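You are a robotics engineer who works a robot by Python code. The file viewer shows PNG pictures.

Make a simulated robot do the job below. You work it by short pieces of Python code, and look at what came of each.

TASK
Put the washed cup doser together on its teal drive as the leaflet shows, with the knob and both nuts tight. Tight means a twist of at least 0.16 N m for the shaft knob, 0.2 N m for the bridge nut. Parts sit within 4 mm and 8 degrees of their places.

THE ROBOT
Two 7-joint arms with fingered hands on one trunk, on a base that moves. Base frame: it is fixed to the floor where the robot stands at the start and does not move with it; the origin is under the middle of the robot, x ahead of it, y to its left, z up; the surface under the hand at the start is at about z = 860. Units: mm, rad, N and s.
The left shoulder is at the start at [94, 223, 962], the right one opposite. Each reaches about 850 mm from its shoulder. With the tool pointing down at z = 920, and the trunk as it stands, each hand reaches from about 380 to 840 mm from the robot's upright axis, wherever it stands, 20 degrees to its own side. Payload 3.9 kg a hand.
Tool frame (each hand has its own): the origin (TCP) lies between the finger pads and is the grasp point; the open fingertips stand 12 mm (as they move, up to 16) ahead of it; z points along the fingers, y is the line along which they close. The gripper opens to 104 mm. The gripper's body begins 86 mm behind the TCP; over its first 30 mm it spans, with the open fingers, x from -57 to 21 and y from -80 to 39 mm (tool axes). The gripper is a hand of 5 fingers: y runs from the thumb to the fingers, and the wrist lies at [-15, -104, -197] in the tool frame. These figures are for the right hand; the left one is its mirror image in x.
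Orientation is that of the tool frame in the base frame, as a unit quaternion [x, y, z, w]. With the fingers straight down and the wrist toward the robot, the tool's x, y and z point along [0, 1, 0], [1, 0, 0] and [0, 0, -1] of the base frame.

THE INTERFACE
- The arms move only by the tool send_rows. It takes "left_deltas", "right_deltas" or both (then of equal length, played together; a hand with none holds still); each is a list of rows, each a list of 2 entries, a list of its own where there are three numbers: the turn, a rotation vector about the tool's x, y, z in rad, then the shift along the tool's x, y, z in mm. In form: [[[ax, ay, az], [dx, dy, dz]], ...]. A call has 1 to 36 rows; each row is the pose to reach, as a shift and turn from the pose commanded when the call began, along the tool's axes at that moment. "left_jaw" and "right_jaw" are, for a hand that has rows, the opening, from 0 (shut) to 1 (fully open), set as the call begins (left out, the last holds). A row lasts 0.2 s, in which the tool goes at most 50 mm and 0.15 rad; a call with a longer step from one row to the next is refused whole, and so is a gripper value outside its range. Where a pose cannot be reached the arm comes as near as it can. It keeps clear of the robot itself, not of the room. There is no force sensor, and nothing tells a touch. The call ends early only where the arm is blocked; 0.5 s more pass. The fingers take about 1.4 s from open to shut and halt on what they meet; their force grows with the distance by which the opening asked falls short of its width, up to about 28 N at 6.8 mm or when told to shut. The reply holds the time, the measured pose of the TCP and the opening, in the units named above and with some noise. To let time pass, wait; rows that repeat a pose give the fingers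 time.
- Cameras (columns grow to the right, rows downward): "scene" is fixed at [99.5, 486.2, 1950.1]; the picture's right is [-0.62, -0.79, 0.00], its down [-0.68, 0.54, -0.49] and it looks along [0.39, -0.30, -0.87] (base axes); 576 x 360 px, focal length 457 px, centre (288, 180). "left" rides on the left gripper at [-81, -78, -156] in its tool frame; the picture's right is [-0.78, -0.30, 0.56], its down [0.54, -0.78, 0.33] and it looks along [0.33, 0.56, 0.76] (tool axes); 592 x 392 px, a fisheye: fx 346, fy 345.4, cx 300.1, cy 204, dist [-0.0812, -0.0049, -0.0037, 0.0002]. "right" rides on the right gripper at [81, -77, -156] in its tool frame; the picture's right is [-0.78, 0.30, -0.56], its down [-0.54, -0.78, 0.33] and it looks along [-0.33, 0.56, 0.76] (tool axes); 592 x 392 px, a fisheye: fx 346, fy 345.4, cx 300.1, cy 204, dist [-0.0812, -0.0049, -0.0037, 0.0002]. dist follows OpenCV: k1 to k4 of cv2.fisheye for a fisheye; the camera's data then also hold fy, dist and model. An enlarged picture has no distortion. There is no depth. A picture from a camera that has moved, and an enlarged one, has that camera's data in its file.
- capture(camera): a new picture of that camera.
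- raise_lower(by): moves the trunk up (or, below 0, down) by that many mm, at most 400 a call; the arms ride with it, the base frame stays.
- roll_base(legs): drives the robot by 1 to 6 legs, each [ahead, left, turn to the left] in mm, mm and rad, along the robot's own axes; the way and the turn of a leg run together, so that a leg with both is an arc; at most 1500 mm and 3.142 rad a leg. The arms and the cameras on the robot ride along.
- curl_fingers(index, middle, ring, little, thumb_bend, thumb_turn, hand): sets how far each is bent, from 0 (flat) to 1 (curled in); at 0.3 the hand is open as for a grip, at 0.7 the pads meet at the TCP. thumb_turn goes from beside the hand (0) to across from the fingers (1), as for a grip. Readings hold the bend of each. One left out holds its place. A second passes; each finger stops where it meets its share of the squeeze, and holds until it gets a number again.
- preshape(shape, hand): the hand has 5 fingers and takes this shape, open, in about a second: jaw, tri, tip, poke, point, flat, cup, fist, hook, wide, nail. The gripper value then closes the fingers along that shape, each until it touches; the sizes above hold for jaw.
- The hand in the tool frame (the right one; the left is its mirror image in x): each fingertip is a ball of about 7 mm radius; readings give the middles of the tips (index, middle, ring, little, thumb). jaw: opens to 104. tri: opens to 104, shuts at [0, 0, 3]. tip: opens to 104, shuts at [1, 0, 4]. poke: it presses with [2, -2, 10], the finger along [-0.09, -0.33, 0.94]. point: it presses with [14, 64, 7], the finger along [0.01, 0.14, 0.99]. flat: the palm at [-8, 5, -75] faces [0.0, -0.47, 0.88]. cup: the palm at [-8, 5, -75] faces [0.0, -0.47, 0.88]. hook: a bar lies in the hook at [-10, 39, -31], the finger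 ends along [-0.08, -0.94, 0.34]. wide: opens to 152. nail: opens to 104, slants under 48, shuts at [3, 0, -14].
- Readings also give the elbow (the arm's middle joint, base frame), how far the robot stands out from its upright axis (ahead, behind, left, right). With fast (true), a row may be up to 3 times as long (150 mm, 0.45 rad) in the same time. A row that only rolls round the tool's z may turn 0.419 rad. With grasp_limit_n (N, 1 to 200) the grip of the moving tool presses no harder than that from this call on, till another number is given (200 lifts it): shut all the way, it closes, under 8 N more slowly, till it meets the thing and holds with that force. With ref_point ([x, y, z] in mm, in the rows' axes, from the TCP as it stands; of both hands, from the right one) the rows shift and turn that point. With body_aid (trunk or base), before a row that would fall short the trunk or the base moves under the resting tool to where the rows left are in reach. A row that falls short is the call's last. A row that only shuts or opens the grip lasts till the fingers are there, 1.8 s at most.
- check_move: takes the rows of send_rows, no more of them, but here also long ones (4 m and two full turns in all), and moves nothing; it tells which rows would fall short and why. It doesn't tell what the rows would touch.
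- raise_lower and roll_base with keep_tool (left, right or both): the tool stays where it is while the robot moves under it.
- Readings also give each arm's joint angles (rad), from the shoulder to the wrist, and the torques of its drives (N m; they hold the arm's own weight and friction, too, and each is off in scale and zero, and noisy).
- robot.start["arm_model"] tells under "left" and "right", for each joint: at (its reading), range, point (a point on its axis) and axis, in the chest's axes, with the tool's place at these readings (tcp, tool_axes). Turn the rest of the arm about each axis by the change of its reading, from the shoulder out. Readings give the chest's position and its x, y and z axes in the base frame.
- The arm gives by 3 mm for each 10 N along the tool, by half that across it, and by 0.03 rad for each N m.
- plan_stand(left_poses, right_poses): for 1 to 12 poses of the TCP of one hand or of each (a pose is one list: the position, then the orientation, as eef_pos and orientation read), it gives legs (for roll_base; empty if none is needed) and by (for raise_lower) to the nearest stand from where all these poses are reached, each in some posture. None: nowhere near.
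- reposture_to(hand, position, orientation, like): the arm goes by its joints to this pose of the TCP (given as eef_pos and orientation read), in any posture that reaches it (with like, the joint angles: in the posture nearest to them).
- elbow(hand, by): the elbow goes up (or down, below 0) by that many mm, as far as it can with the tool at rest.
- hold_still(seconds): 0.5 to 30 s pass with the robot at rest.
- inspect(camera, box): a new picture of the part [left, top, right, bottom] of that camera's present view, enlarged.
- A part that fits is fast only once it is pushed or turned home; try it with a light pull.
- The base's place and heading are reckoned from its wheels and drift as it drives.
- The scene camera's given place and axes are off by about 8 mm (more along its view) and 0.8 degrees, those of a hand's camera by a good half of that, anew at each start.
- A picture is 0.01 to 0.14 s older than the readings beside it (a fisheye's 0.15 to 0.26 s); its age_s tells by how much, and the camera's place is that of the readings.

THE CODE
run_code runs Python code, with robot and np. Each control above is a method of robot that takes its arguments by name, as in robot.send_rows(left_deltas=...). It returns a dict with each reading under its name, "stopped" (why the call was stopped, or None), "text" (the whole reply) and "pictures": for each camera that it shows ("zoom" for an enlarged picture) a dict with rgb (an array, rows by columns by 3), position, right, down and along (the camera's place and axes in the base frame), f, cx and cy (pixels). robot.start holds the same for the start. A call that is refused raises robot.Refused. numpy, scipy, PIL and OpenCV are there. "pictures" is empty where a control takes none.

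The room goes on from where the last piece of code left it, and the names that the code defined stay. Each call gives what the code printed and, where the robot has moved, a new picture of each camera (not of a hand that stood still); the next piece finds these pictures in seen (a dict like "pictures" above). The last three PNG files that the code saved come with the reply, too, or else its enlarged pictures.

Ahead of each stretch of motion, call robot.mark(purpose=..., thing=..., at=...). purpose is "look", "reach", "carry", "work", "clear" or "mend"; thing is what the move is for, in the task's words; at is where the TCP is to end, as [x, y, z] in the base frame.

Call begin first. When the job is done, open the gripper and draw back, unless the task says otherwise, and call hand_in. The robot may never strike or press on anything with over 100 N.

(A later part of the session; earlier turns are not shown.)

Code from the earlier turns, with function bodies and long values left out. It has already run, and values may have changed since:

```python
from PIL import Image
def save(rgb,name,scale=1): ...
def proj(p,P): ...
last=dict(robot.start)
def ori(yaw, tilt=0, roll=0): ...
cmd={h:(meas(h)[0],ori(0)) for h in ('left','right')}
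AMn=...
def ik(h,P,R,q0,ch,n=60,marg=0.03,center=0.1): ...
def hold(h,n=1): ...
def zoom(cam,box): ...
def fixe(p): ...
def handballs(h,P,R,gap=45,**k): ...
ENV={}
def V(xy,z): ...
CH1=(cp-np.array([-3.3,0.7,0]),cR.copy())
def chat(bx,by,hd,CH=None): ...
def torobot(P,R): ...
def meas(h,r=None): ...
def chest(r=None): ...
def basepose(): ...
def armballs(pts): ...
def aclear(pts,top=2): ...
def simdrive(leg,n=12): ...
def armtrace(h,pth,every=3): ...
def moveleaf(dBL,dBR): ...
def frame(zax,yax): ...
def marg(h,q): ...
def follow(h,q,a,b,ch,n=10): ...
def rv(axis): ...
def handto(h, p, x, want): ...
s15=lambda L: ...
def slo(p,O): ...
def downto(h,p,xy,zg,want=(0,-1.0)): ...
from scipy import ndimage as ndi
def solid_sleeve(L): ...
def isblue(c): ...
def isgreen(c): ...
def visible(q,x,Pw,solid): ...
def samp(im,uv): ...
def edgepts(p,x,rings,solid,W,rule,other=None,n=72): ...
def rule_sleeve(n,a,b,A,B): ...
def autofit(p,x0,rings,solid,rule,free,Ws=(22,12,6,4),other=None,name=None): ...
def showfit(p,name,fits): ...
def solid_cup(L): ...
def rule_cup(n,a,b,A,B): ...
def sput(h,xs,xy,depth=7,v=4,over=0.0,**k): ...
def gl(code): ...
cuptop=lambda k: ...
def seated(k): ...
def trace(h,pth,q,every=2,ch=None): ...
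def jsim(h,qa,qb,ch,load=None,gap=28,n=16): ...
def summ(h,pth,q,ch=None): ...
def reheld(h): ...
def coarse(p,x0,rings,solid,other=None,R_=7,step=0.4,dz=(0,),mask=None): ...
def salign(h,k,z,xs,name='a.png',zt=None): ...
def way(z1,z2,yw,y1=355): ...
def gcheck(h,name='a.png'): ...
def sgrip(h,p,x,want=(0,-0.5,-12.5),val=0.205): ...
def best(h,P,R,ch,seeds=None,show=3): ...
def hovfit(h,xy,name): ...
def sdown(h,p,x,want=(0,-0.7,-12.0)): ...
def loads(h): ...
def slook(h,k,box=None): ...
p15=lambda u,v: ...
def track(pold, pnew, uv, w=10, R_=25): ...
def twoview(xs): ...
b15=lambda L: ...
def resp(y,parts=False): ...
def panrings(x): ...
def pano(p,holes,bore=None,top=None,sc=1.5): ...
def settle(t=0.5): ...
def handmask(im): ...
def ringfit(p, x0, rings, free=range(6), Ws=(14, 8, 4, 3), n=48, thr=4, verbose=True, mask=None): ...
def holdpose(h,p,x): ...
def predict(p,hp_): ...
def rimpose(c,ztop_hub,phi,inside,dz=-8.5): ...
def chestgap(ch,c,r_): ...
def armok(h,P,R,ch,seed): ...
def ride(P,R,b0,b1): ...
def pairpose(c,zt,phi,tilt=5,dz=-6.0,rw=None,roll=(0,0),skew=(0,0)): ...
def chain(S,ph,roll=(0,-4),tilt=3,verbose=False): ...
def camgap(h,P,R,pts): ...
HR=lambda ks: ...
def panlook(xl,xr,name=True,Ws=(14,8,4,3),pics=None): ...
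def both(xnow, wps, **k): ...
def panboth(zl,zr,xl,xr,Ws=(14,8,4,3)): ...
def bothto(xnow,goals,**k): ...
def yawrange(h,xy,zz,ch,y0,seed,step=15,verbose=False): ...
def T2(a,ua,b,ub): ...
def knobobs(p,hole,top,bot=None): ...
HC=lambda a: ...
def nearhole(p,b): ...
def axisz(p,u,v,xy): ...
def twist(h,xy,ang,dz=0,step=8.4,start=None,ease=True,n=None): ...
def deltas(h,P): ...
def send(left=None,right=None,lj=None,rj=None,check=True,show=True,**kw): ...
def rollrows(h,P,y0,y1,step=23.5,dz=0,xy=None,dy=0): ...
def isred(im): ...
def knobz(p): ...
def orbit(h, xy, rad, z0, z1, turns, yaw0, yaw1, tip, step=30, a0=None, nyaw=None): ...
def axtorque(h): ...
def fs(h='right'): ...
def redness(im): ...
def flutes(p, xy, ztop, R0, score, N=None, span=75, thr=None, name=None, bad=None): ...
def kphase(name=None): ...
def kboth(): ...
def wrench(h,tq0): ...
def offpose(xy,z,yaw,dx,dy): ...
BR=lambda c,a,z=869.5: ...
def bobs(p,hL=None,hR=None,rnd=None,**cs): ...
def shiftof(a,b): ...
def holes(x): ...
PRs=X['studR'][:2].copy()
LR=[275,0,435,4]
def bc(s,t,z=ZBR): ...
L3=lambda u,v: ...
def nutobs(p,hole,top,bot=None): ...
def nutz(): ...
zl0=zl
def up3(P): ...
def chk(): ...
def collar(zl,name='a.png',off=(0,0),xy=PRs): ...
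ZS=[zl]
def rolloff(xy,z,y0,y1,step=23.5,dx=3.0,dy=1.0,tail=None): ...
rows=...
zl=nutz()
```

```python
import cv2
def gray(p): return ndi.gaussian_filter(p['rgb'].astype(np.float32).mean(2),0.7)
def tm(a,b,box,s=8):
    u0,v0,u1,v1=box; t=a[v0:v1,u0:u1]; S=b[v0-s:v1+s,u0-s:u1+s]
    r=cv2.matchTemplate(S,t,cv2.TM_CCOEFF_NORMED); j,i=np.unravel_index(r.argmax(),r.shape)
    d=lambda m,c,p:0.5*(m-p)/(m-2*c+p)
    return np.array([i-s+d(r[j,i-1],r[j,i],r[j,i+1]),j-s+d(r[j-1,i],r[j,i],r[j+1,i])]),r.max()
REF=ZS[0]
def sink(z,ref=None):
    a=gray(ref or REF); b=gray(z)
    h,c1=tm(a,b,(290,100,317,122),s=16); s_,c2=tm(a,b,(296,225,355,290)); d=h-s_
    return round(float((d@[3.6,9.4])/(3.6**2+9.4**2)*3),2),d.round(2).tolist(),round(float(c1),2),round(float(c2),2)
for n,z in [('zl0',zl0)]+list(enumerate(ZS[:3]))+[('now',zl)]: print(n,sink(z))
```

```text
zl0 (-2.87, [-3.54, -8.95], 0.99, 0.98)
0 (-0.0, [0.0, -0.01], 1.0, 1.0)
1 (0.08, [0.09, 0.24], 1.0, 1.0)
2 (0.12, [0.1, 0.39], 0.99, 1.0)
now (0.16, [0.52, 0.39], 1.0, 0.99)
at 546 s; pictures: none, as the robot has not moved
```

```python
robot.mark(purpose='work',thing='bridge nut',at=torobot(V(PRs,1035.3),ori(0))[0].tolist())
def toff(h='right',xy=None):
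    p,R=meas(h); return R.inv().apply(V(PRs if xy is None else xy,p[2])-p)[:2].round(1),round(p[2],1)
g=offpose(PRs,1034.6,15,2.6,1.4)
send(right=[g,g,g],rj=0.08,grasp_limit_n=19,show=False); print(fs(),toff())
ZS=[zoom('left',LR)]
for i in range(2):
    send(right=twist('right',PRs,-11,n=4),show=False); print(fs(),toff()); ZS.append(zoom('left',LR))
ims=[np.array(Image.fromarray(z['rgb'][60:200,250:380].astype(np.uint8)).resize((390,420),Image.LANCZOS)) for z in ZS]
save(np.hstack(ims),'b.png',1); print([sink(z)[0] for z in ZS])
```

```text
gap 20.6 tips [[8.0, 15.8, 2.4], [-8.7, 16.0, 2.7], [0.2, -17.2, 2.7]] err [-1.  -1.9  0.2] tq [-1.33, 0.62, -0.02] Mz 0.15 (array([-1. ,  0.1]), np.float64(1034.8))
gap 18.5 tips [[7.2, 12.7, 3.1], [-9.5, 15.9, 2.9], [-2.9, -17.9, 1.7]] err [-2.4 -0.8  0.4] tq [-1.58, 0.13, 0.0] Mz 0.11 (array([-2.,  1.]), np.float64(1035.0))
gap 17.3 tips [[7.2, 12.7, 3.1], [-9.5, 15.9, 2.9], [-3.3, -16.9, 2.0]] err [-2.6 -0.7  0.7] tq [-1.61, -0.44, 0.1] Mz -0.04 (array([-1.6,  1. ]), np.float64(1035.3))
[0.24, 0.19, 0.39]
at 550 s; pictures: scene, right, b.png
```

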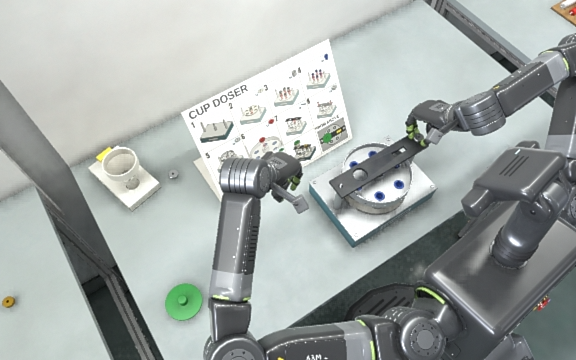

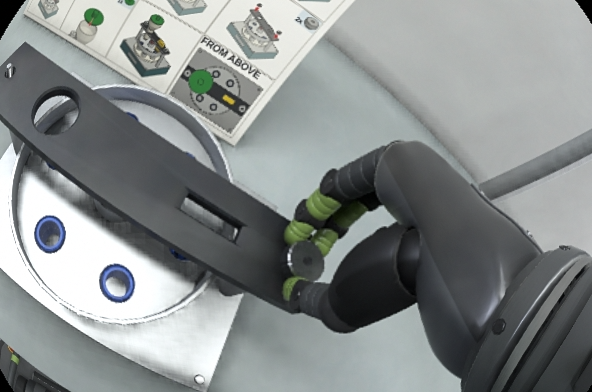

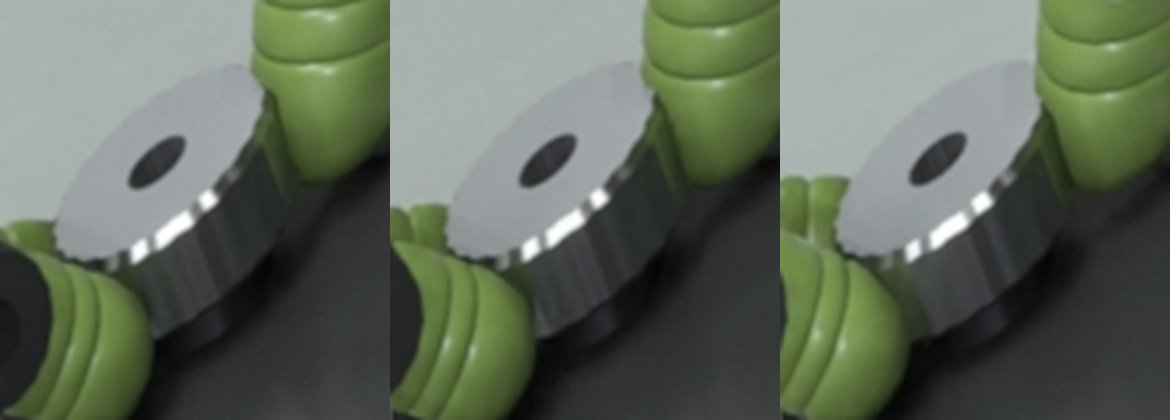

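```python
rows=twist('right',PRs,-10,n=4); rows=[(p+R.apply([1.2*(i+1)/4,0,0]),R) for i,(p,R) in enumerate(rows)]
send(right=rows,rj=0.05,grasp_limit_n=23,show=False); print(fs(),toff()); ZS.append(zoom('left',LR))
ims=[np.array(Image.fromarray(z['rgb'][60:200,250:380].astype(np.uint8)).resize((390,420),Image.LANCZOS)) for z in ZS[-3:]]
save(np.hstack(ims),'b.png',1); print([sink(z)[0] for z in ZS])
```

```text
gap 15.8 tips [[9.0, 12.7, 3.2], [-8.3, 15.6, 3.4], [-2.8, -17.0, 2.2]] err [-2.8 -2.   0.3] tq [-1.64, 0.05, 0.21] Mz -0.03 (array([-1.1,  0.7]), np.float64(1034.9))
[0.24, 0.19, 0.39, 0.31]
at 551 s; pictures: scene, right, b.png
```

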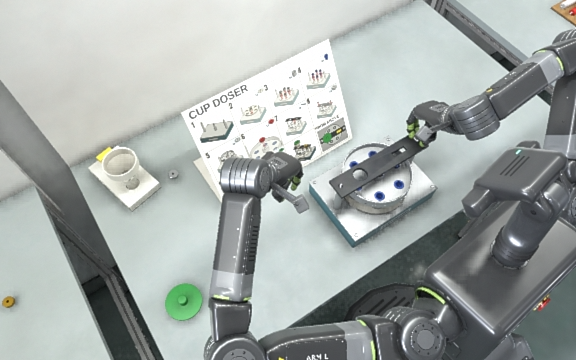

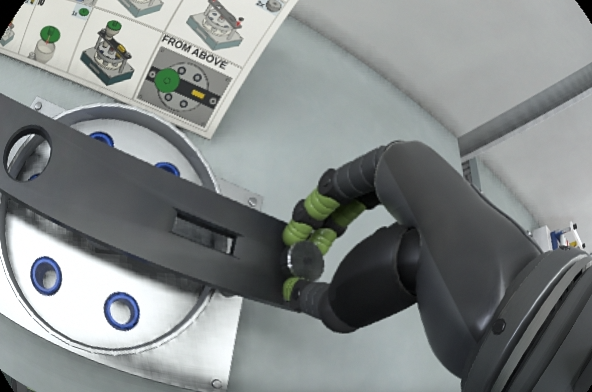

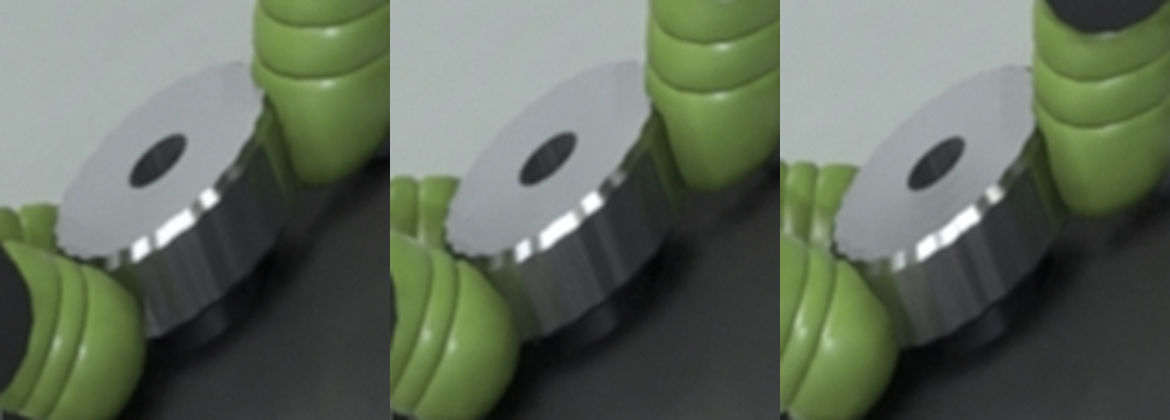

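```python
for i in range(2):
    send(right=twist('right',PRs,-10,n=4),show=False); print(fs(),toff()); ZS.append(zoom('left',LR))
    if abs(last['right_fingertips'][4][0])>5.5: break
ims=[np.array(Image.fromarray(z['rgb'][60:200,250:380].astype(np.uint8)).resize((390,420),Image.LANCZOS)) for z in ZS[-3:]]
save(np.hstack(ims),'b.png',1); print([sink(z)[0] for z in ZS])
```

```text
gap 6.8 tips [[7.3, 7.1, 3.3], [-10.1, 11.6, 2.8], [11.8, 3.8, -2.4]] err [3.3 0.3 1. ] tq [1.59, -0.49, -0.38] Mz 0.13 (array([-5.5, -4.2]), np.float64(1035.6))
[0.24, 0.19, 0.39, 0.31, 0.24]
at 552 s; pictures: scene, right, b.png
```

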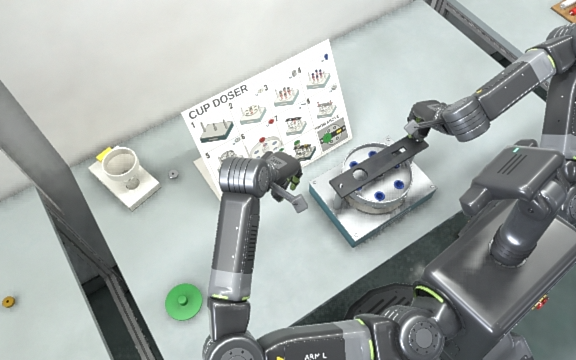

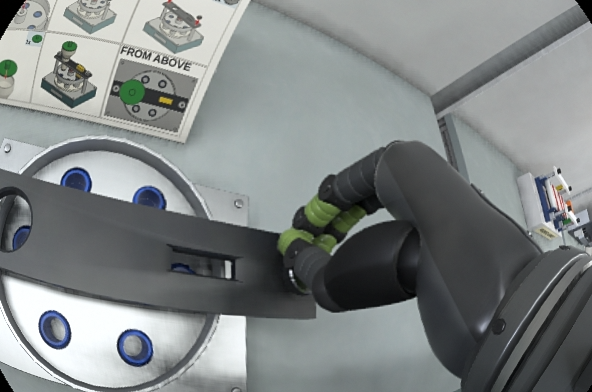

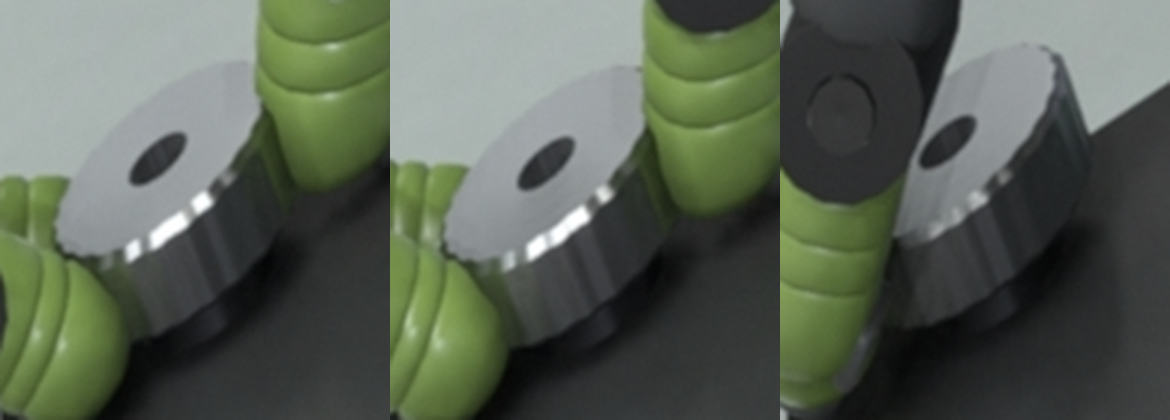

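```python
def holeuv(z,guess=(304,111)):
    g=gray(z); u0,v0=int(guess[0])-16,int(guess[1])-16; w=g[v0:v0+32,u0:u0+32]
    lab,n=ndi.label(w<(np.percentile(w,70)+w.min())/2); best=min(range(1,n+1),key=lambda k:np.hypot(*(np.array(ndi.center_of_mass(lab==k))-16))+ (99 if (lab==k).sum()<40 else 0))
    c=ndi.center_of_mass(lab==best); return np.array([u0+c[1],v0+c[0]])
def unwrap(z,xy,top,huv,R=12.6,span=70):
    q=fixe(z); off=huv-proj(q,V(xy,top)); d=q['position'][:2]-xy; a0=np.degrees(np.arctan2(d[1],d[0]))
    A=np.radians(np.arange(round(a0)-span,round(a0)+span,0.125)); zz=np.arange(top+1.5,top-10,-0.1)
    P=np.stack([xy[0]+R*np.cos(A)[None]+0*zz[:,None],xy[1]+R*np.sin(A)[None]+0*zz[:,None],zz[:,None]+0*A[None]],-1).reshape(-1,3)
    uv=proj(q,P)+off; g=z['rgb'].astype(float).mean(2)
    return ndi.map_coordinates(g,[uv[:,1],uv[:,0]],order=3).reshape(len(zz),len(A)),a0
h0=holeuv(REF); U=[]
for z in ZS:
    hv=h0+tm(gray(REF),gray(z),(296,100,317,120),s=16)[0]
    u,a0=unwrap(z,PRs,1036.6,hv); print(hv.round(1),round(a0,1)); U.append(np.clip(255*(u/170)**0.8,0,255)); U.append(np.full((6,u.shape[1]),255))
im=np.vstack(U); im=np.stack([im]*3,-1); im[::4,::120]=[255,0,0]; save(im.astype(np.uint8),'a.png',1)
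```

```text
[301.6 114. ] 94.9
[302.3 113. ] 95.0
[301.8 113. ] 94.9
[301.8 114.3] 94.8
[305.6 107. ] 94.5
at 552 s; pictures: a.png
```

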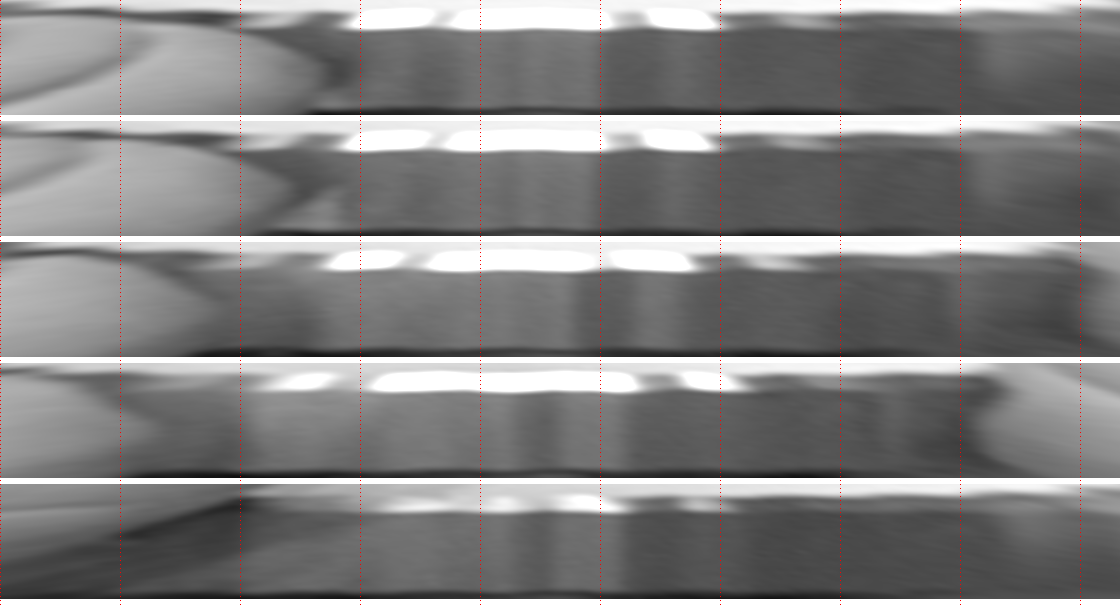

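```python
robot.mark(purpose='mend',thing='bridge nut',at=torobot(V(PRs,1035.3),ori(0))[0].tolist())
send(right=[offpose(PRs,1036,-27,11,1.0),offpose(PRs,1036.5,-27,16,1.0)],show=False); print(fs())
rows=[offpose(PRs,1036.5,-27,16,1.0),offpose(PRs,1036.2,-24,14,1.0),offpose(PRs,1036,-17,10,1.0),offpose(PRs,1035.4,-10,6,1.0),offpose(PRs,1034.8,-3,3.0,1.2),offpose(PRs,1034.6,2,2.4,1.4),offpose(PRs,1034.6,3,2.4,1.4)]
send(right=rows,rj=0.36,show=False); print(fs(),toff()); zl=nutz()
```

```text
gap 5.8 tips [[8.8, 8.1, 2.9], [-8.2, 11.7, 5.5], [3.7, -0.6, 0.5]] err [ 2.4 -0.7  1.5] tq [0.6, 0.04, -0.24] Mz 0.19
gap 38.1 tips [[8.8, 25.6, 4.3], [-8.4, 25.4, 3.1], [-1.1, -26.9, 3.2]] err [-0.7 -2.3  0.8] tq [-0.99, 0.38, -0.03] Mz 0.16 (array([-0.1, -0.5]), np.float64(1035.4))
at 556 s; pictures: scene, right, b.png
```

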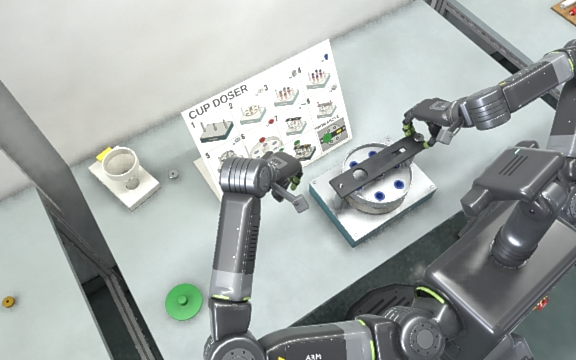

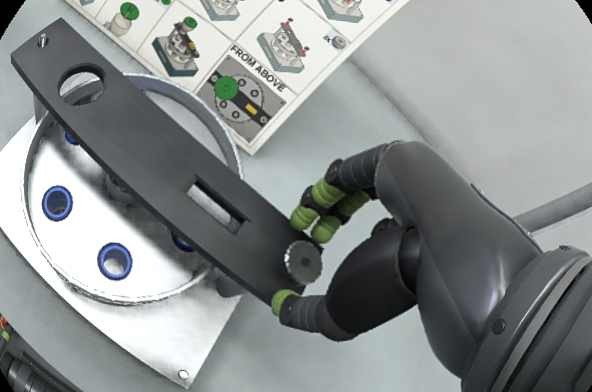

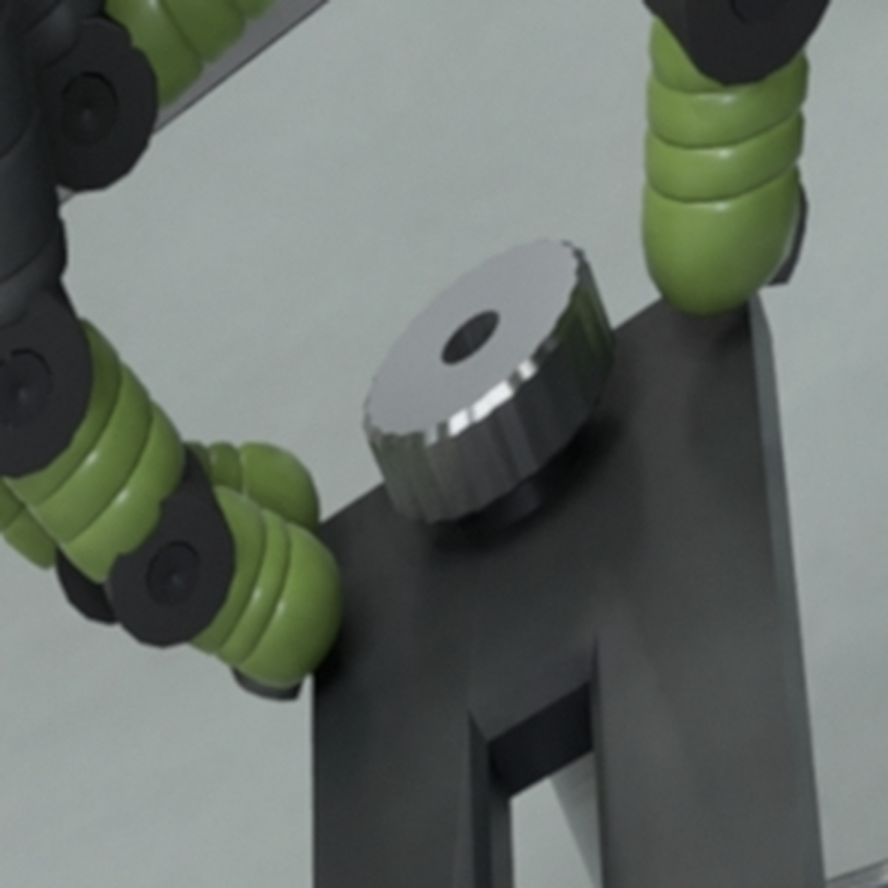

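```python
robot.mark(purpose='work',thing='bridge nut',at=torobot(V(PRs,1035.3),ori(0))[0].tolist())
def strips(ZS,xy=PRs,top=1036.6,name='a.png'):
    U=[]
    for z in ZS:
        hv=h0+tm(gray(REF),gray(z),(296,100,317,120),s=16)[0]
        u,a0=unwrap(z,xy,top,hv); U.append(np.clip(255*(u/170)**0.8,0,255)); U.append(np.full((6,u.shape[1]),255))
    im=np.vstack(U); im=np.stack([im]*3,-1); im[::4,::120]=[255,0,0]; save(im.astype(np.uint8),name,1)
ZS=[ZS[3],zl]
g=offpose(PRs,1034.4,3,3.0,1.4)
send(right=[g,g,g],rj=0.02,grasp_limit_n=27,show=False); print(fs(),toff())
for a in (-11,-9):
    if abs(last['right_fingertips'][4][0])>5.5: break
    send(right=twist('right',PRs,a,n=4),show=False); print(fs(),toff()); ZS.append(zoom('left',LR))
strips(ZS)
```

```text
gap 15.0 tips [[10.3, 11.5, 2.5], [-10.4, 16.3, 3.4], [0.0, -15.8, 3.2]] err [-2.2  0.  -0.1] tq [-1.29, 0.02, -0.14] Mz 0.23 (array([-3.1,  0.8]), np.float64(1034.3))
gap 13.9 tips [[10.0, 10.8, 2.6], [-6.8, 17.2, 3.3], [-3.9, -16.6, 1.6]] err [-2.  -0.4  0.1] tq [-1.33, -0.62, -0.04] Mz 0.06 (array([-2.3,  0.5]), np.float64(1034.5))
gap 13.5 tips [[8.1, 12.0, 4.3], [-6.8, 15.6, 2.5], [-4.0, -17.9, 3.7]] err [-2.2 -0.1 -1.1] tq [-1.7, -0.74, -0.01] Mz 0.1 (array([-2.3,  0.6]), np.float64(1033.3))
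at 560 s; pictures: scene, right, a.png
```

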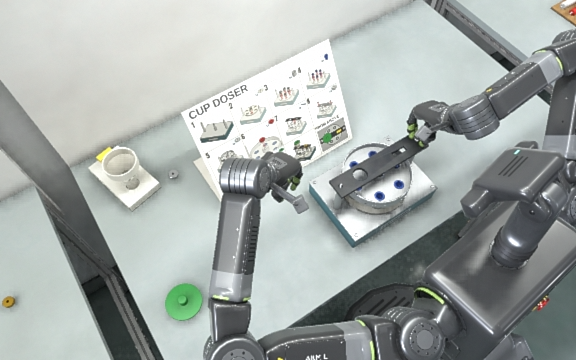

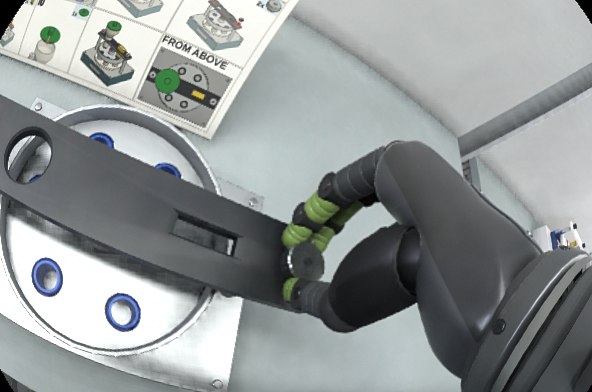

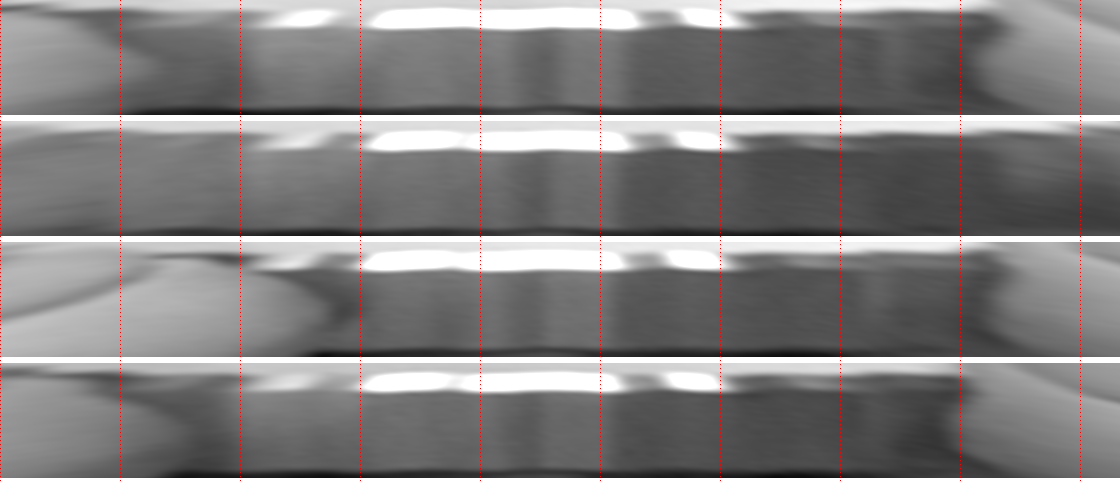

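```python
send(right=twist('right',PRs,-9,dz=1.2,n=4),show=False); print(fs(),toff()); ZS.append(zoom('left',LR))
strips(ZS); save(ZS[-1]['rgb'][:296,148:444],'b.png',3)
```

```text
gap 8.6 tips [[5.5, 7.3, 3.4], [-9.6, 9.7, 2.4], [13.9, 12.0, -7.1]] err [ 4.9 -0.6  0.2] tq [1.67, -0.71, -0.43] Mz 0.15 (array([-4.6, -6. ]), np.float64(1035.8))
at 562 s; pictures: scene, right, a.png, b.png
```

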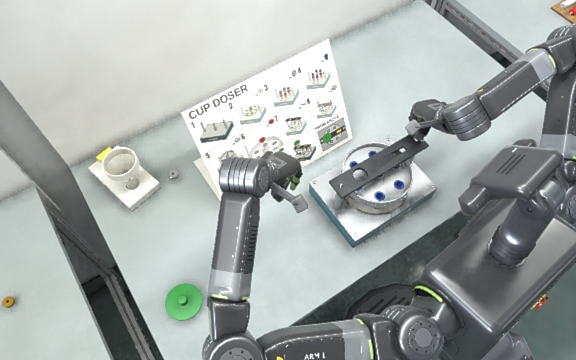

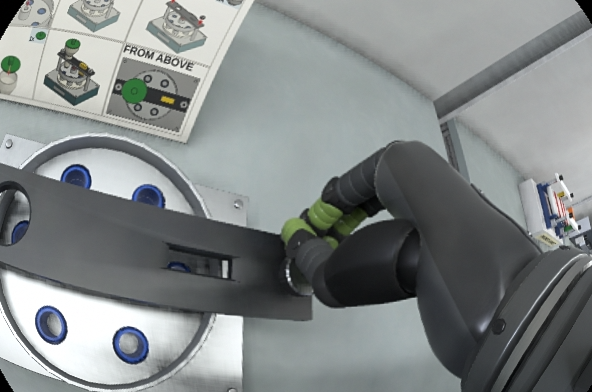

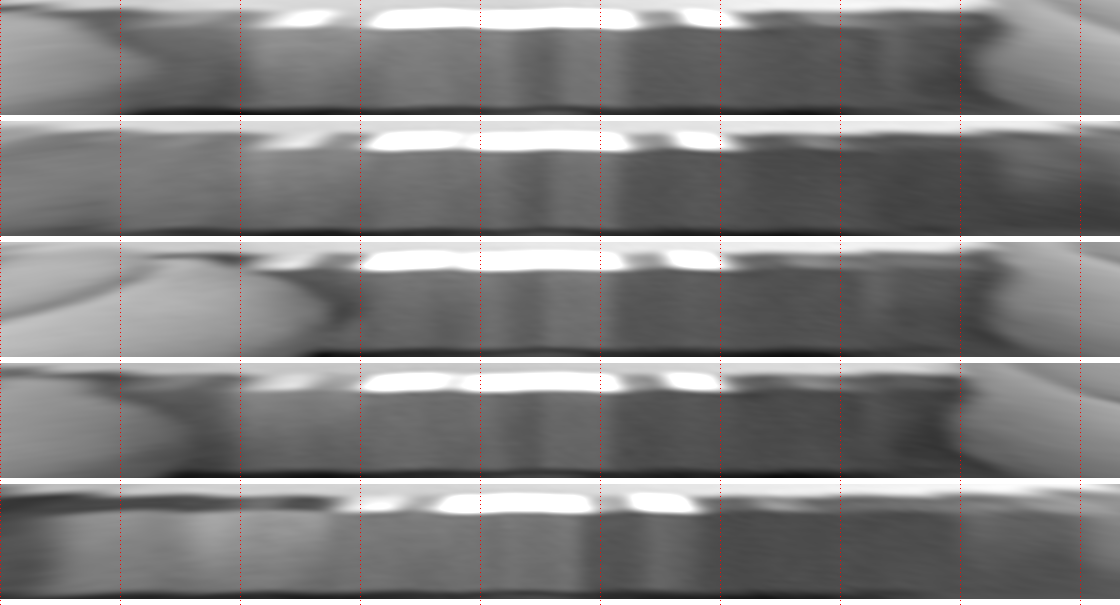

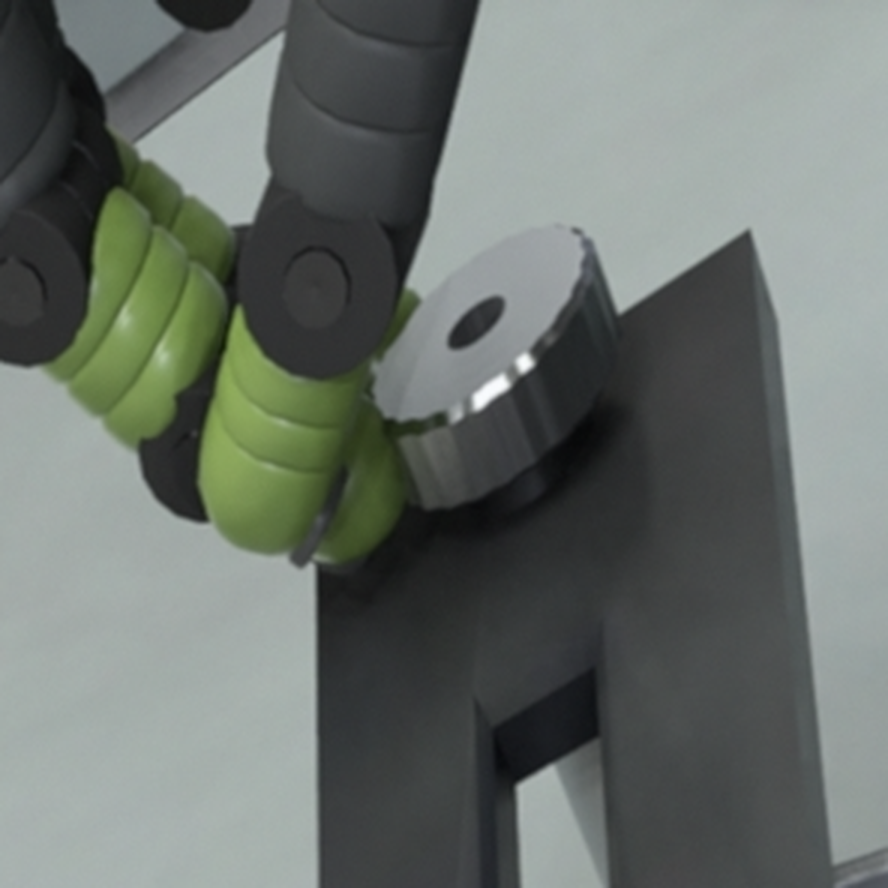

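```python
robot.mark(purpose='clear',thing='bridge nut',at=torobot(V(PRs,1075),ori(0))[0].tolist())
p0,R0=cmd['right']
rows=[(p0+R0.apply([4,5,0])+[0,0,2],R0),(p0+R0.apply([7,10,0])+[0,0,9],R0),(p0+R0.apply([8,13,0])+[0,0,22],R0),(p0+R0.apply([8,14,0])+[0,0,33],R0),(p0+R0.apply([8,14,0])+[0,0,37],R0)]
send(right=rows,grasp_limit_n=8,show=False); print(fs()); zl=nutz(); ZS.append(zl); strips(ZS[-3:]); print(sink(zl))
```

```text
gap 3.3 tips [[7.4, 7.3, 3.2], [-9.7, 6.0, 2.7], [0.1, -5.6, 1.8]] err [ 0.5 -0.4  2.7] tq [-0.87, -0.01, -0.01] Mz 0.12
(0.01, [0.46, -0.15], 1.0, 0.99)
at 563 s; pictures: scene, right, b.png, a.png
```

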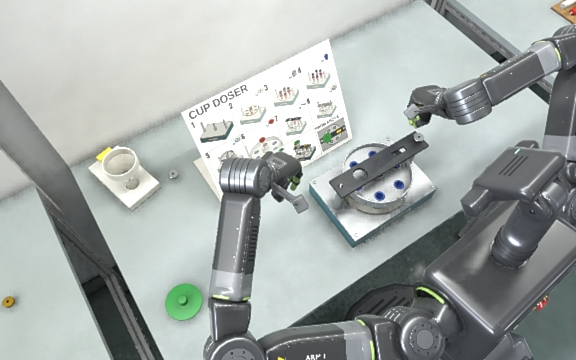

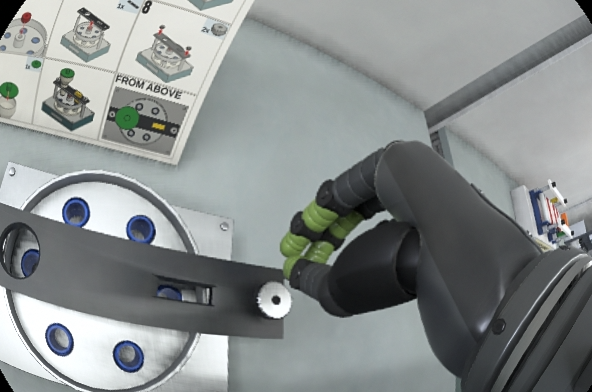

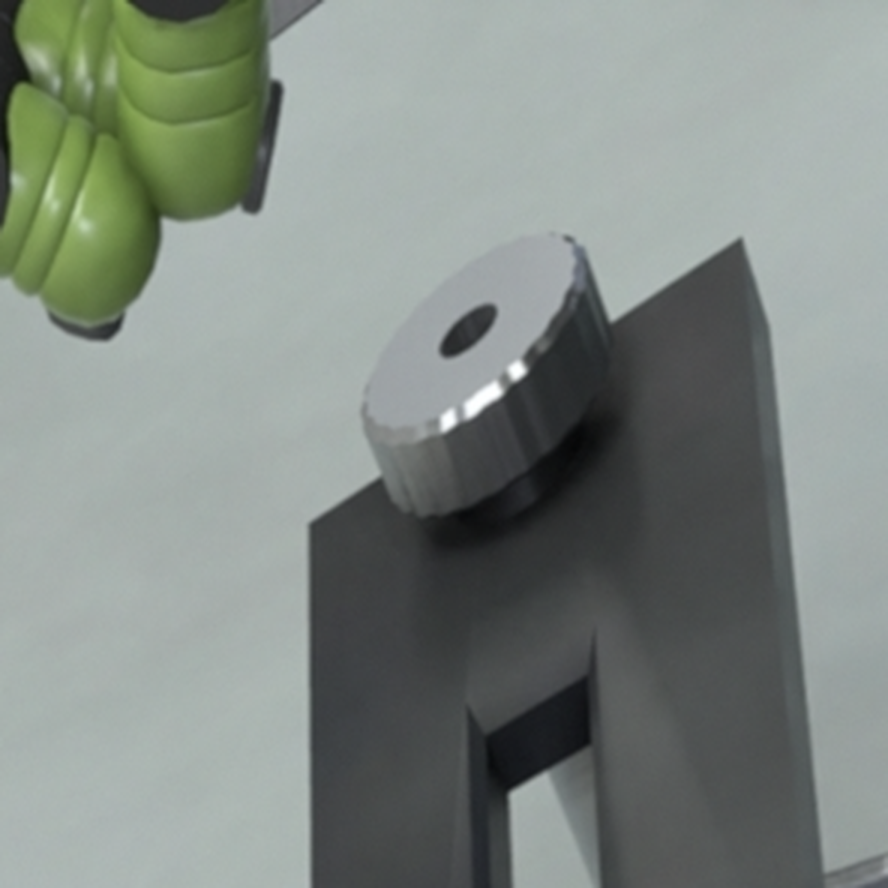

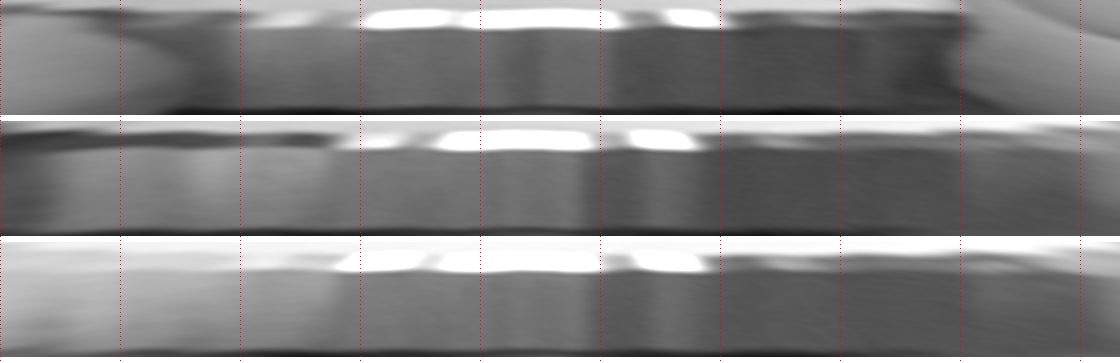

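```python
zr=zoom('scene',[80,125,190,225]); save(zr['rgb'],'a.png',1.6); print(zr['rgb'].shape)
zz=zoom('right',[0,30,190,170]); save(zz['rgb'],'b.png',1.7)
print({k:v for k,v in ENV.items()})
print(basepose(),chest(),CH1); print(AMn['left']['rng'])
```

```text
(360, 576, 3)
{'table': ('box', array([597., -45., 841.]), Rotation.from_matrix(array([[ 1.  ,  0.09,  0.  ],
                            [-0.09,  1.  , -0.  ],
                            [-0.  ,  0.  ,  1.  ]])), array([350., 630.,  20.])), 'wall': ('box', array([ 994.,    0., 1200.]), Rotation.from_matrix(array([[ 1.  ,  0.09,  0.  ],
                            [-0.09,  1.  , -0.  ],
                            [-0.  ,  0.  ,  1.  ]])), array([  50., 1500., 1200.])), 'drive': ('box', array([415.1 , -47.6 , 887.75]), Rotation.from_matrix(array([[ 1.  ,  0.08,  0.  ],
                            [-0.08,  1.  , -0.  ],
                            [-0.  ,  0.  ,  1.  ]])), array([ 98.  , 134.  ,  26.75])), 'postL': ('cyl', array([424.72,  69.94]), 9, 914.5, 1012), 'studL': ('cyl', array([424.72,  69.94]), 3, 1012, 1030), 'postR': ('cyl', array([ 404.7 , -164.98]), 9, 914.5, 1012), 'studR': ('cyl', array([ 404.7 , -164.98]), 3, 1012, 1030), 'shaft': ('cyl', array([415.1, -47.6]), 7, 914.5, 994), 'hub': ('cyl', array([415.1, -47.6]), 19, 914.5, 943), 'disc': ('cyl', array([415.1, -47.6]), 88, 914.5, 922.5), 'leaf': ('box', array([669.03,  71.58, 993.14]), Rotation.from_matrix(array([[ 0.87,  0.07,  0.49],
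                            [-0.06,  1.  , -0.03],
                            [-0.49,  0.  ,  0.87]])), array([  2.5 , 208.77, 149.84])), 'funnel': ('cyl', array([820.67, 442.11]), 43, 950, 999), 'funnelneck': ('cyl', array([820.67, 442.11]), 20, 861.0, 950), 'c2': ('cyl', array([365.87, -13.3 ]), 16.5, 914.5, 945), 'c3': ('cyl', array([360.78, -73.08]), 16.5, 914.5, 945), 'c4': ('cyl', array([ 410.01, -107.38]), 16.5, 914.5, 945), 'c5': ('cyl', array([464.33, -81.9 ]), 16.5, 914.5, 945), 'lid': ('cyl', array([472.5, 498.8]), 48, 861.0, 868), 'lidknob': ('cyl', array([472.5, 498.8]), 11, 861.0, 892), 'c1': ('cyl', array([420.19,  12.18]), 16.5, 914.5, 945), 'rack': ('box', array([864.5, 450.7, 871. ]), Rotation.from_matrix(array([[ 0.99, -0.17,  0.  ],
                            [ 0.17,  0.99,  0.  ],
                            [ 0.  ,  0.  ,  1.  ]])), array([90.5, 50. , 11. ])), 'wiper': ('box', array([900., 457., 915.]), Rotation.from_matrix(array([[ 0.99, -0.17,  0.  ],
                            [ 0.17,  0.99,  0.  ],
                            [ 0.  ,  0.  ,  1.  ]])), array([22., 22., 35.])), 'strutR': ('box', array([724.76, -56.62, 951.19]), Rotation.from_matrix(array([[ 0.96,  0.07, -0.27],
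                            [-0.07,  1.  ,  0.02],
                            [ 0.28,  0.  ,  0.96]])), array([15.,  5., 95.])), 'strutL': ('box', array([742.93, 194.62, 951.19]), Rotation.from_matrix(array([[ 0.96,  0.07, -0.27],
                            [-0.07,  1.  ,  0.02],
                            [ 0.28,  0.  ,  0.96]])), array([15.,  5., 95.])), 'foot': ('box', array([688. ,  70.5, 862.5]), Rotation.from_matrix(array([[ 1.  ,  0.07,  0.  ],
                            [-0.07,  1.  , -0.  ],
                            [-0.  ,  0.  ,  1.  ]])), array([ 96. , 210. ,   2.5])), 'c0': ('cyl', array([469.42, -22.12]), 16.5, 914.5, 945), 'nutL': ('cyl', array([790.31, 338.92]), 13, 861.0, 876), 's3': ('cyl', array([360.78, -73.08]), 12, 944.8, 962.8), 'sc3': ('cyl', array([360.78, -73.08]), 16, 944.8, 954.8), 's4': ('cyl', array([ 410.01, -107.38]), 12, 944.8, 962.8), 'sc4': ('cyl', array([ 410.01, -107.38]), 16, 944.8, 954.8), 's5': ('cyl', array([464.33, -81.9 ]), 12, 944.8, 962.8), 'sc5': ('cyl', array([464.33, -81.9 ]), 16, 944.8, 954.8), 's2': ('cyl', array([365.87, -13.3 ]), 12, 944.8, 962.8), 'sc2': ('cyl', array([365.87, -13.3 ]), 16, 944.8, 954.8), 's1': ('cyl', array([420.19,  12.18]), 12, 944.8, 962.8), 'sc1': ('cyl', array([420.19,  12.18]), 16, 944.8, 954.8), 's0': ('cyl', array([469.42, -22.12]), 12, 944.8, 962.8), 'sc0': ('cyl', array([469.42, -22.12]), 16, 944.8, 954.8), 'pan': ('cyl', array([415.1, -47.6]), 88, 954, 982), 'panhub': ('cyl', array([415.1, -47.6]), 18, 960, 985), 'knob': ('cyl', array([415.1, -47.6]), 16.5, 984, 999), 'bridge': ('box', array([ 414.93,  -47.53, 1016.8 ]), Rotation.from_matrix(array([[-0.08,  1.  ,  0.  ],
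                            [-1.  , -0.08, -0.  ],
                            [-0.  ,  0.  ,  1.  ]])), array([132.7 ,  25.75,   4.8 ]))}
[ 44.51 -23.81   0.21] (array([  50.53,  -19.54, 1080.7 ]), array([[ 0.99, -0.  ,  0.13],
       [ 0.  ,  1.  ,  0.  ],
       [-0.13, -0.  ,  0.99]])) (array([  14.4,    0.2, 1081.1]), array([[ 0.99,  0.  ,  0.14],
       [ 0.  ,  1.  ,  0.  ],
       [-0.14, -0.  ,  0.99]]))
[[-1.15  2.97]
 [-0.4   2.57]
 [-2.57  2.57]
 [ 0.03  2.51]
 [-2.86  2.86]
 [-2.01  2.01]
 [-3.    3.  ]]
at 563 s; pictures: a.png, b.png
```

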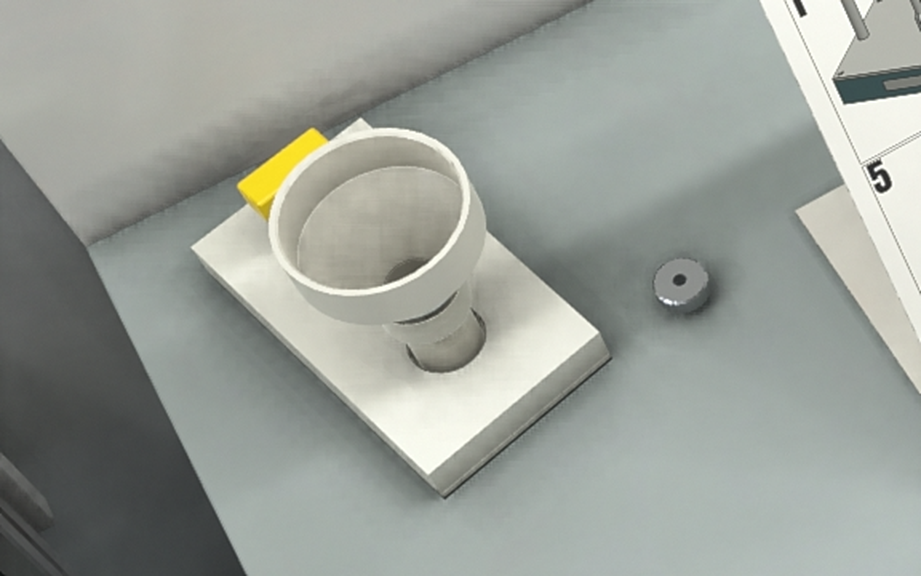

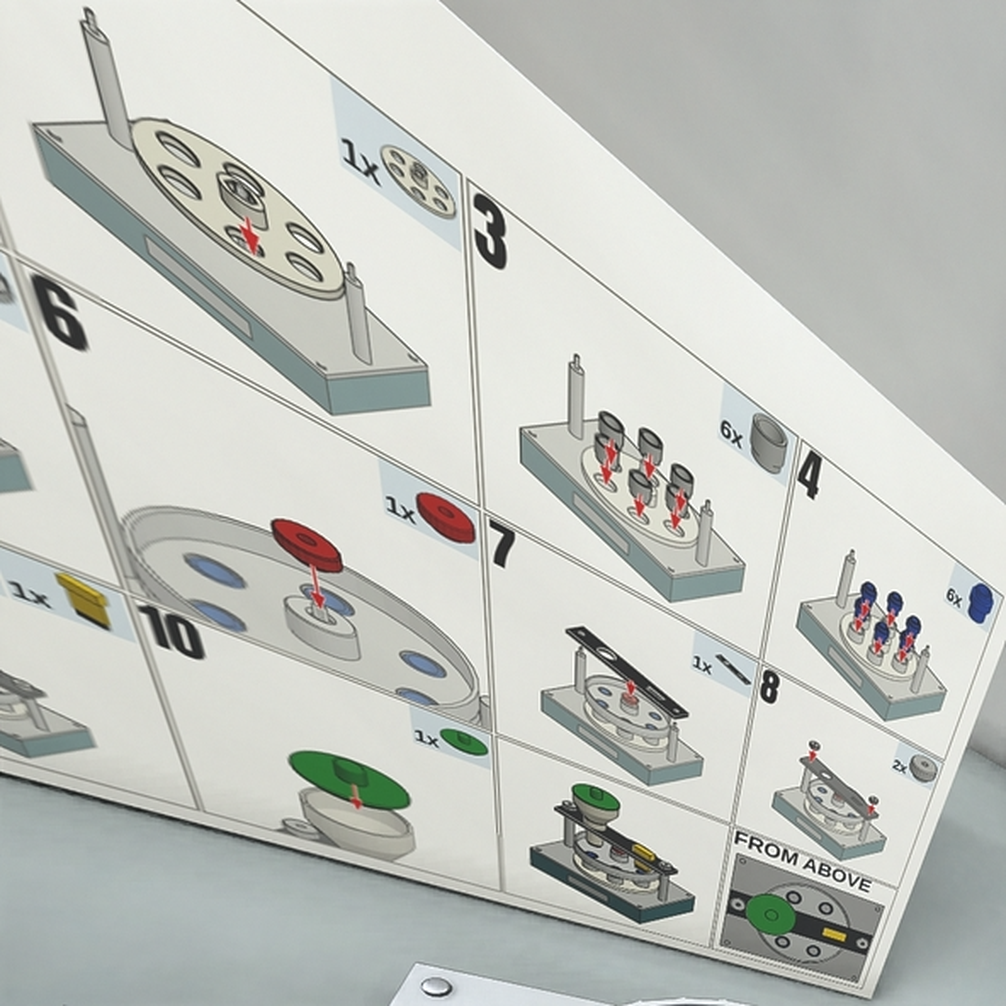

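```python
ENV['nutR']=('cyl',np.array(PRs),13,1021.6,1037)
qL=np.array(last['left_joint angles']); qR=np.array(last['right_joint angles']); print(qL,qR)
import time
t0=time.time(); print(ik('left',V(790,339,873) if False else np.array([790,339,873.]),ori(-50),qL,chat(140,200,0))[:2],time.time()-t0)
```

```text
[ 2.11  1.08 -1.45  1.8   2.15 -1.39 -0.4 ] [ 2.54  0.67 -1.72  2.19  1.7  -1.73  1.87]
(array([ 1.58,  0.58, -1.37,  1.21,  1.61, -1.04, -0.31]), np.float64(2.395267455937201e-13)) 0.04640984535217285
at 563 s; pictures: none, as the robot has not moved
```

```python
def best(h,P,R,ch,seed,skip=()):
    q,e,pts=ik(h,np.array(P,float),R,seed,ch,n=30)
    if e>2: return None
    c,r_=handballs(h,P,R,33); cw,rw=armballs(pts)
    return dict(q=q,arm=aclear(pts,1)[0][0],chest=min(chestgap(ch,c,r_),chestgap(ch,cw[:9],rw[:9])),cam=camgap(h,P,R,pts),el=pts[3].round(),q4=round(q[3],2),q2=round(q[1],2),q6=round(q[5],2))
poses={'nut':([790,339,873],ori(-55)),'wip':([900,457,925],ori(10)),'slot':([410,-107,1040],ori(-5)),'slot2':([410,-107,1040],ori(-95)),'wip2':([900,457,925],ori(-80)),'fun':([420,12,1160],ori(-60)),'lid':([472,499,880],ori(-30)),'stud':([425,70,1035],ori(-60))}
t0=time.time()
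for x in (120,160):
  for y in (120,180,240):
    for hd in (-35,-15,5):
        ch=chat(x,y,hd); o=[]
        for k,(P,R) in poses.items():
            b=best('left',P,R,ch,qL); o.append(k+':'+('--' if b is None else f"{b['arm']}/{b['chest']}/{b['cam']}/{b['q4']}"))
        print(x,y,hd,' '.join(o))
print(time.time()-t0)
```

```text
120 120 -35 nut:30/339/104/1.54 wip:73/339/108/1.23 slot:145/52/108/1.94 slot2:117/63/108/2.1 wip2:-- fun:160/-10/108/2.15 lid:-- stud:--
120 120 -15 nut:30/307/104/1.3 wip:73/290/108/0.91 slot:166/26/108/1.72 slot2:156/52/108/1.83 wip2:-- fun:166/-8/108/1.97 lid:158/220/107/2.31 stud:166/-1/108/2.39
120 120 5 nut:30/244/97/0.8 wip:-- slot:-- slot2:151/39/108/1.56 wip2:-- fun:194/-28/108/1.76 lid:158/199/108/2.2 stud:176/-1/108/2.17
120 180 -35 nut:30/340/107/1.62 wip:73/336/108/1.33 slot:160/81/108/1.71 slot2:127/97/108/1.9 wip2:-- fun:160/19/108/2.02 lid:-- stud:160/12/108/2.47
120 180 -15 nut:30/299/107/1.35 wip:73/283/108/1.0 slot:167/46/108/1.46 slot2:155/73/108/1.61 wip2:-- fun:167/8/108/1.82 lid:158/164/108/2.48 stud:167/15/108/2.26
120 180 5 nut:30/237/102/0.86 wip:-- slot:-- slot2:150/67/108/1.32 wip2:-- fun:197/19/108/1.6 lid:158/153/108/2.34 stud:176/-6/108/2.03
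120 240 -35 nut:30/337/108/1.67 wip:73/331/108/1.39 slot:160/82/108/1.43 slot2:142/131/108/1.68 wip2:47/291/38/0.13 fun:160/53/108/1.87 lid:-- stud:160/42/108/2.32
120 240 -15 nut:30/289/108/1.37 wip:73/274/108/1.03 slot:-- slot2:151/116/108/1.36 wip2:-- fun:168/40/108/1.64 lid:-- stud:168/30/108/2.09
120 240 5 nut:30/227/105/0.85 wip:-- slot:-- slot2:-- wip2:-- fun:200/26/108/1.4 lid:158/117/108/2.44 stud:176/30/108/1.86
160 120 -35 nut:30/335/106/1.72 wip:73/340/108/1.44 slot:137/19/108/1.94 slot2:98/30/108/2.15 wip2:-- fun:150/-43/108/2.18 lid:-- stud:--
160 120 -15 nut:30/317/106/1.51 wip:73/304/108/1.19 slot:161/-4/108/1.74 slot2:156/14/108/1.9 wip2:-- fun:161/-46/108/2.02 lid:154/210/106/2.38 stud:161/-22/108/2.47
160 120 5 nut:30/260/102/1.11 wip:73/234/108/0.61 slot:-- slot2:157/18/108/1.66 wip2:-- fun:177/-33/108/1.85 lid:158/180/108/2.31 stud:176/-22/108/2.26
160 180 -35 nut:30/321/108/1.8 wip:73/340/108/1.53 slot:160/58/108/1.7 slot2:109/64/108/1.95 wip2:47/322/43/0.61 fun:160/-13/108/2.05 lid:-- stud:--
160 180 -15 nut:30/308/108/1.56 wip:73/296/108/1.26 slot:-- slot2:160/44/108/1.69 wip2:-- fun:161/-25/108/1.87 lid:-- stud:161/-24/108/2.32
160 180 5 nut:30/251/106/1.15 wip:73/228/108/0.71 slot:-- slot2:156/47/108/1.43 wip2:-- fun:179/-20/108/1.69 lid:158/127/108/2.45 stud:176/-21/108/2.12
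160 240 -35 nut:30/304/108/1.84 wip:73/337/108/1.59 slot:160/63/108/1.43 slot2:123/99/108/1.73 wip2:47/323/58/0.83 fun:160/21/108/1.89 lid:-- stud:160/9/108/2.36
160 240 -15 nut:30/298/108/1.57 wip:73/286/108/1.29 slot:-- slot2:157/90/108/1.43 wip2:-- fun:161/13/108/1.69 lid:-- stud:161/-8/108/2.15
160 240 5 nut:30/240/107/1.15 wip:73/218/108/0.73 slot:-- slot2:-- wip2:-- fun:181/-9/108/1.49 lid:-- stud:176/2/108/1.95
3.5043513774871826
at 563 s; pictures: none, as the robot has not moved
```

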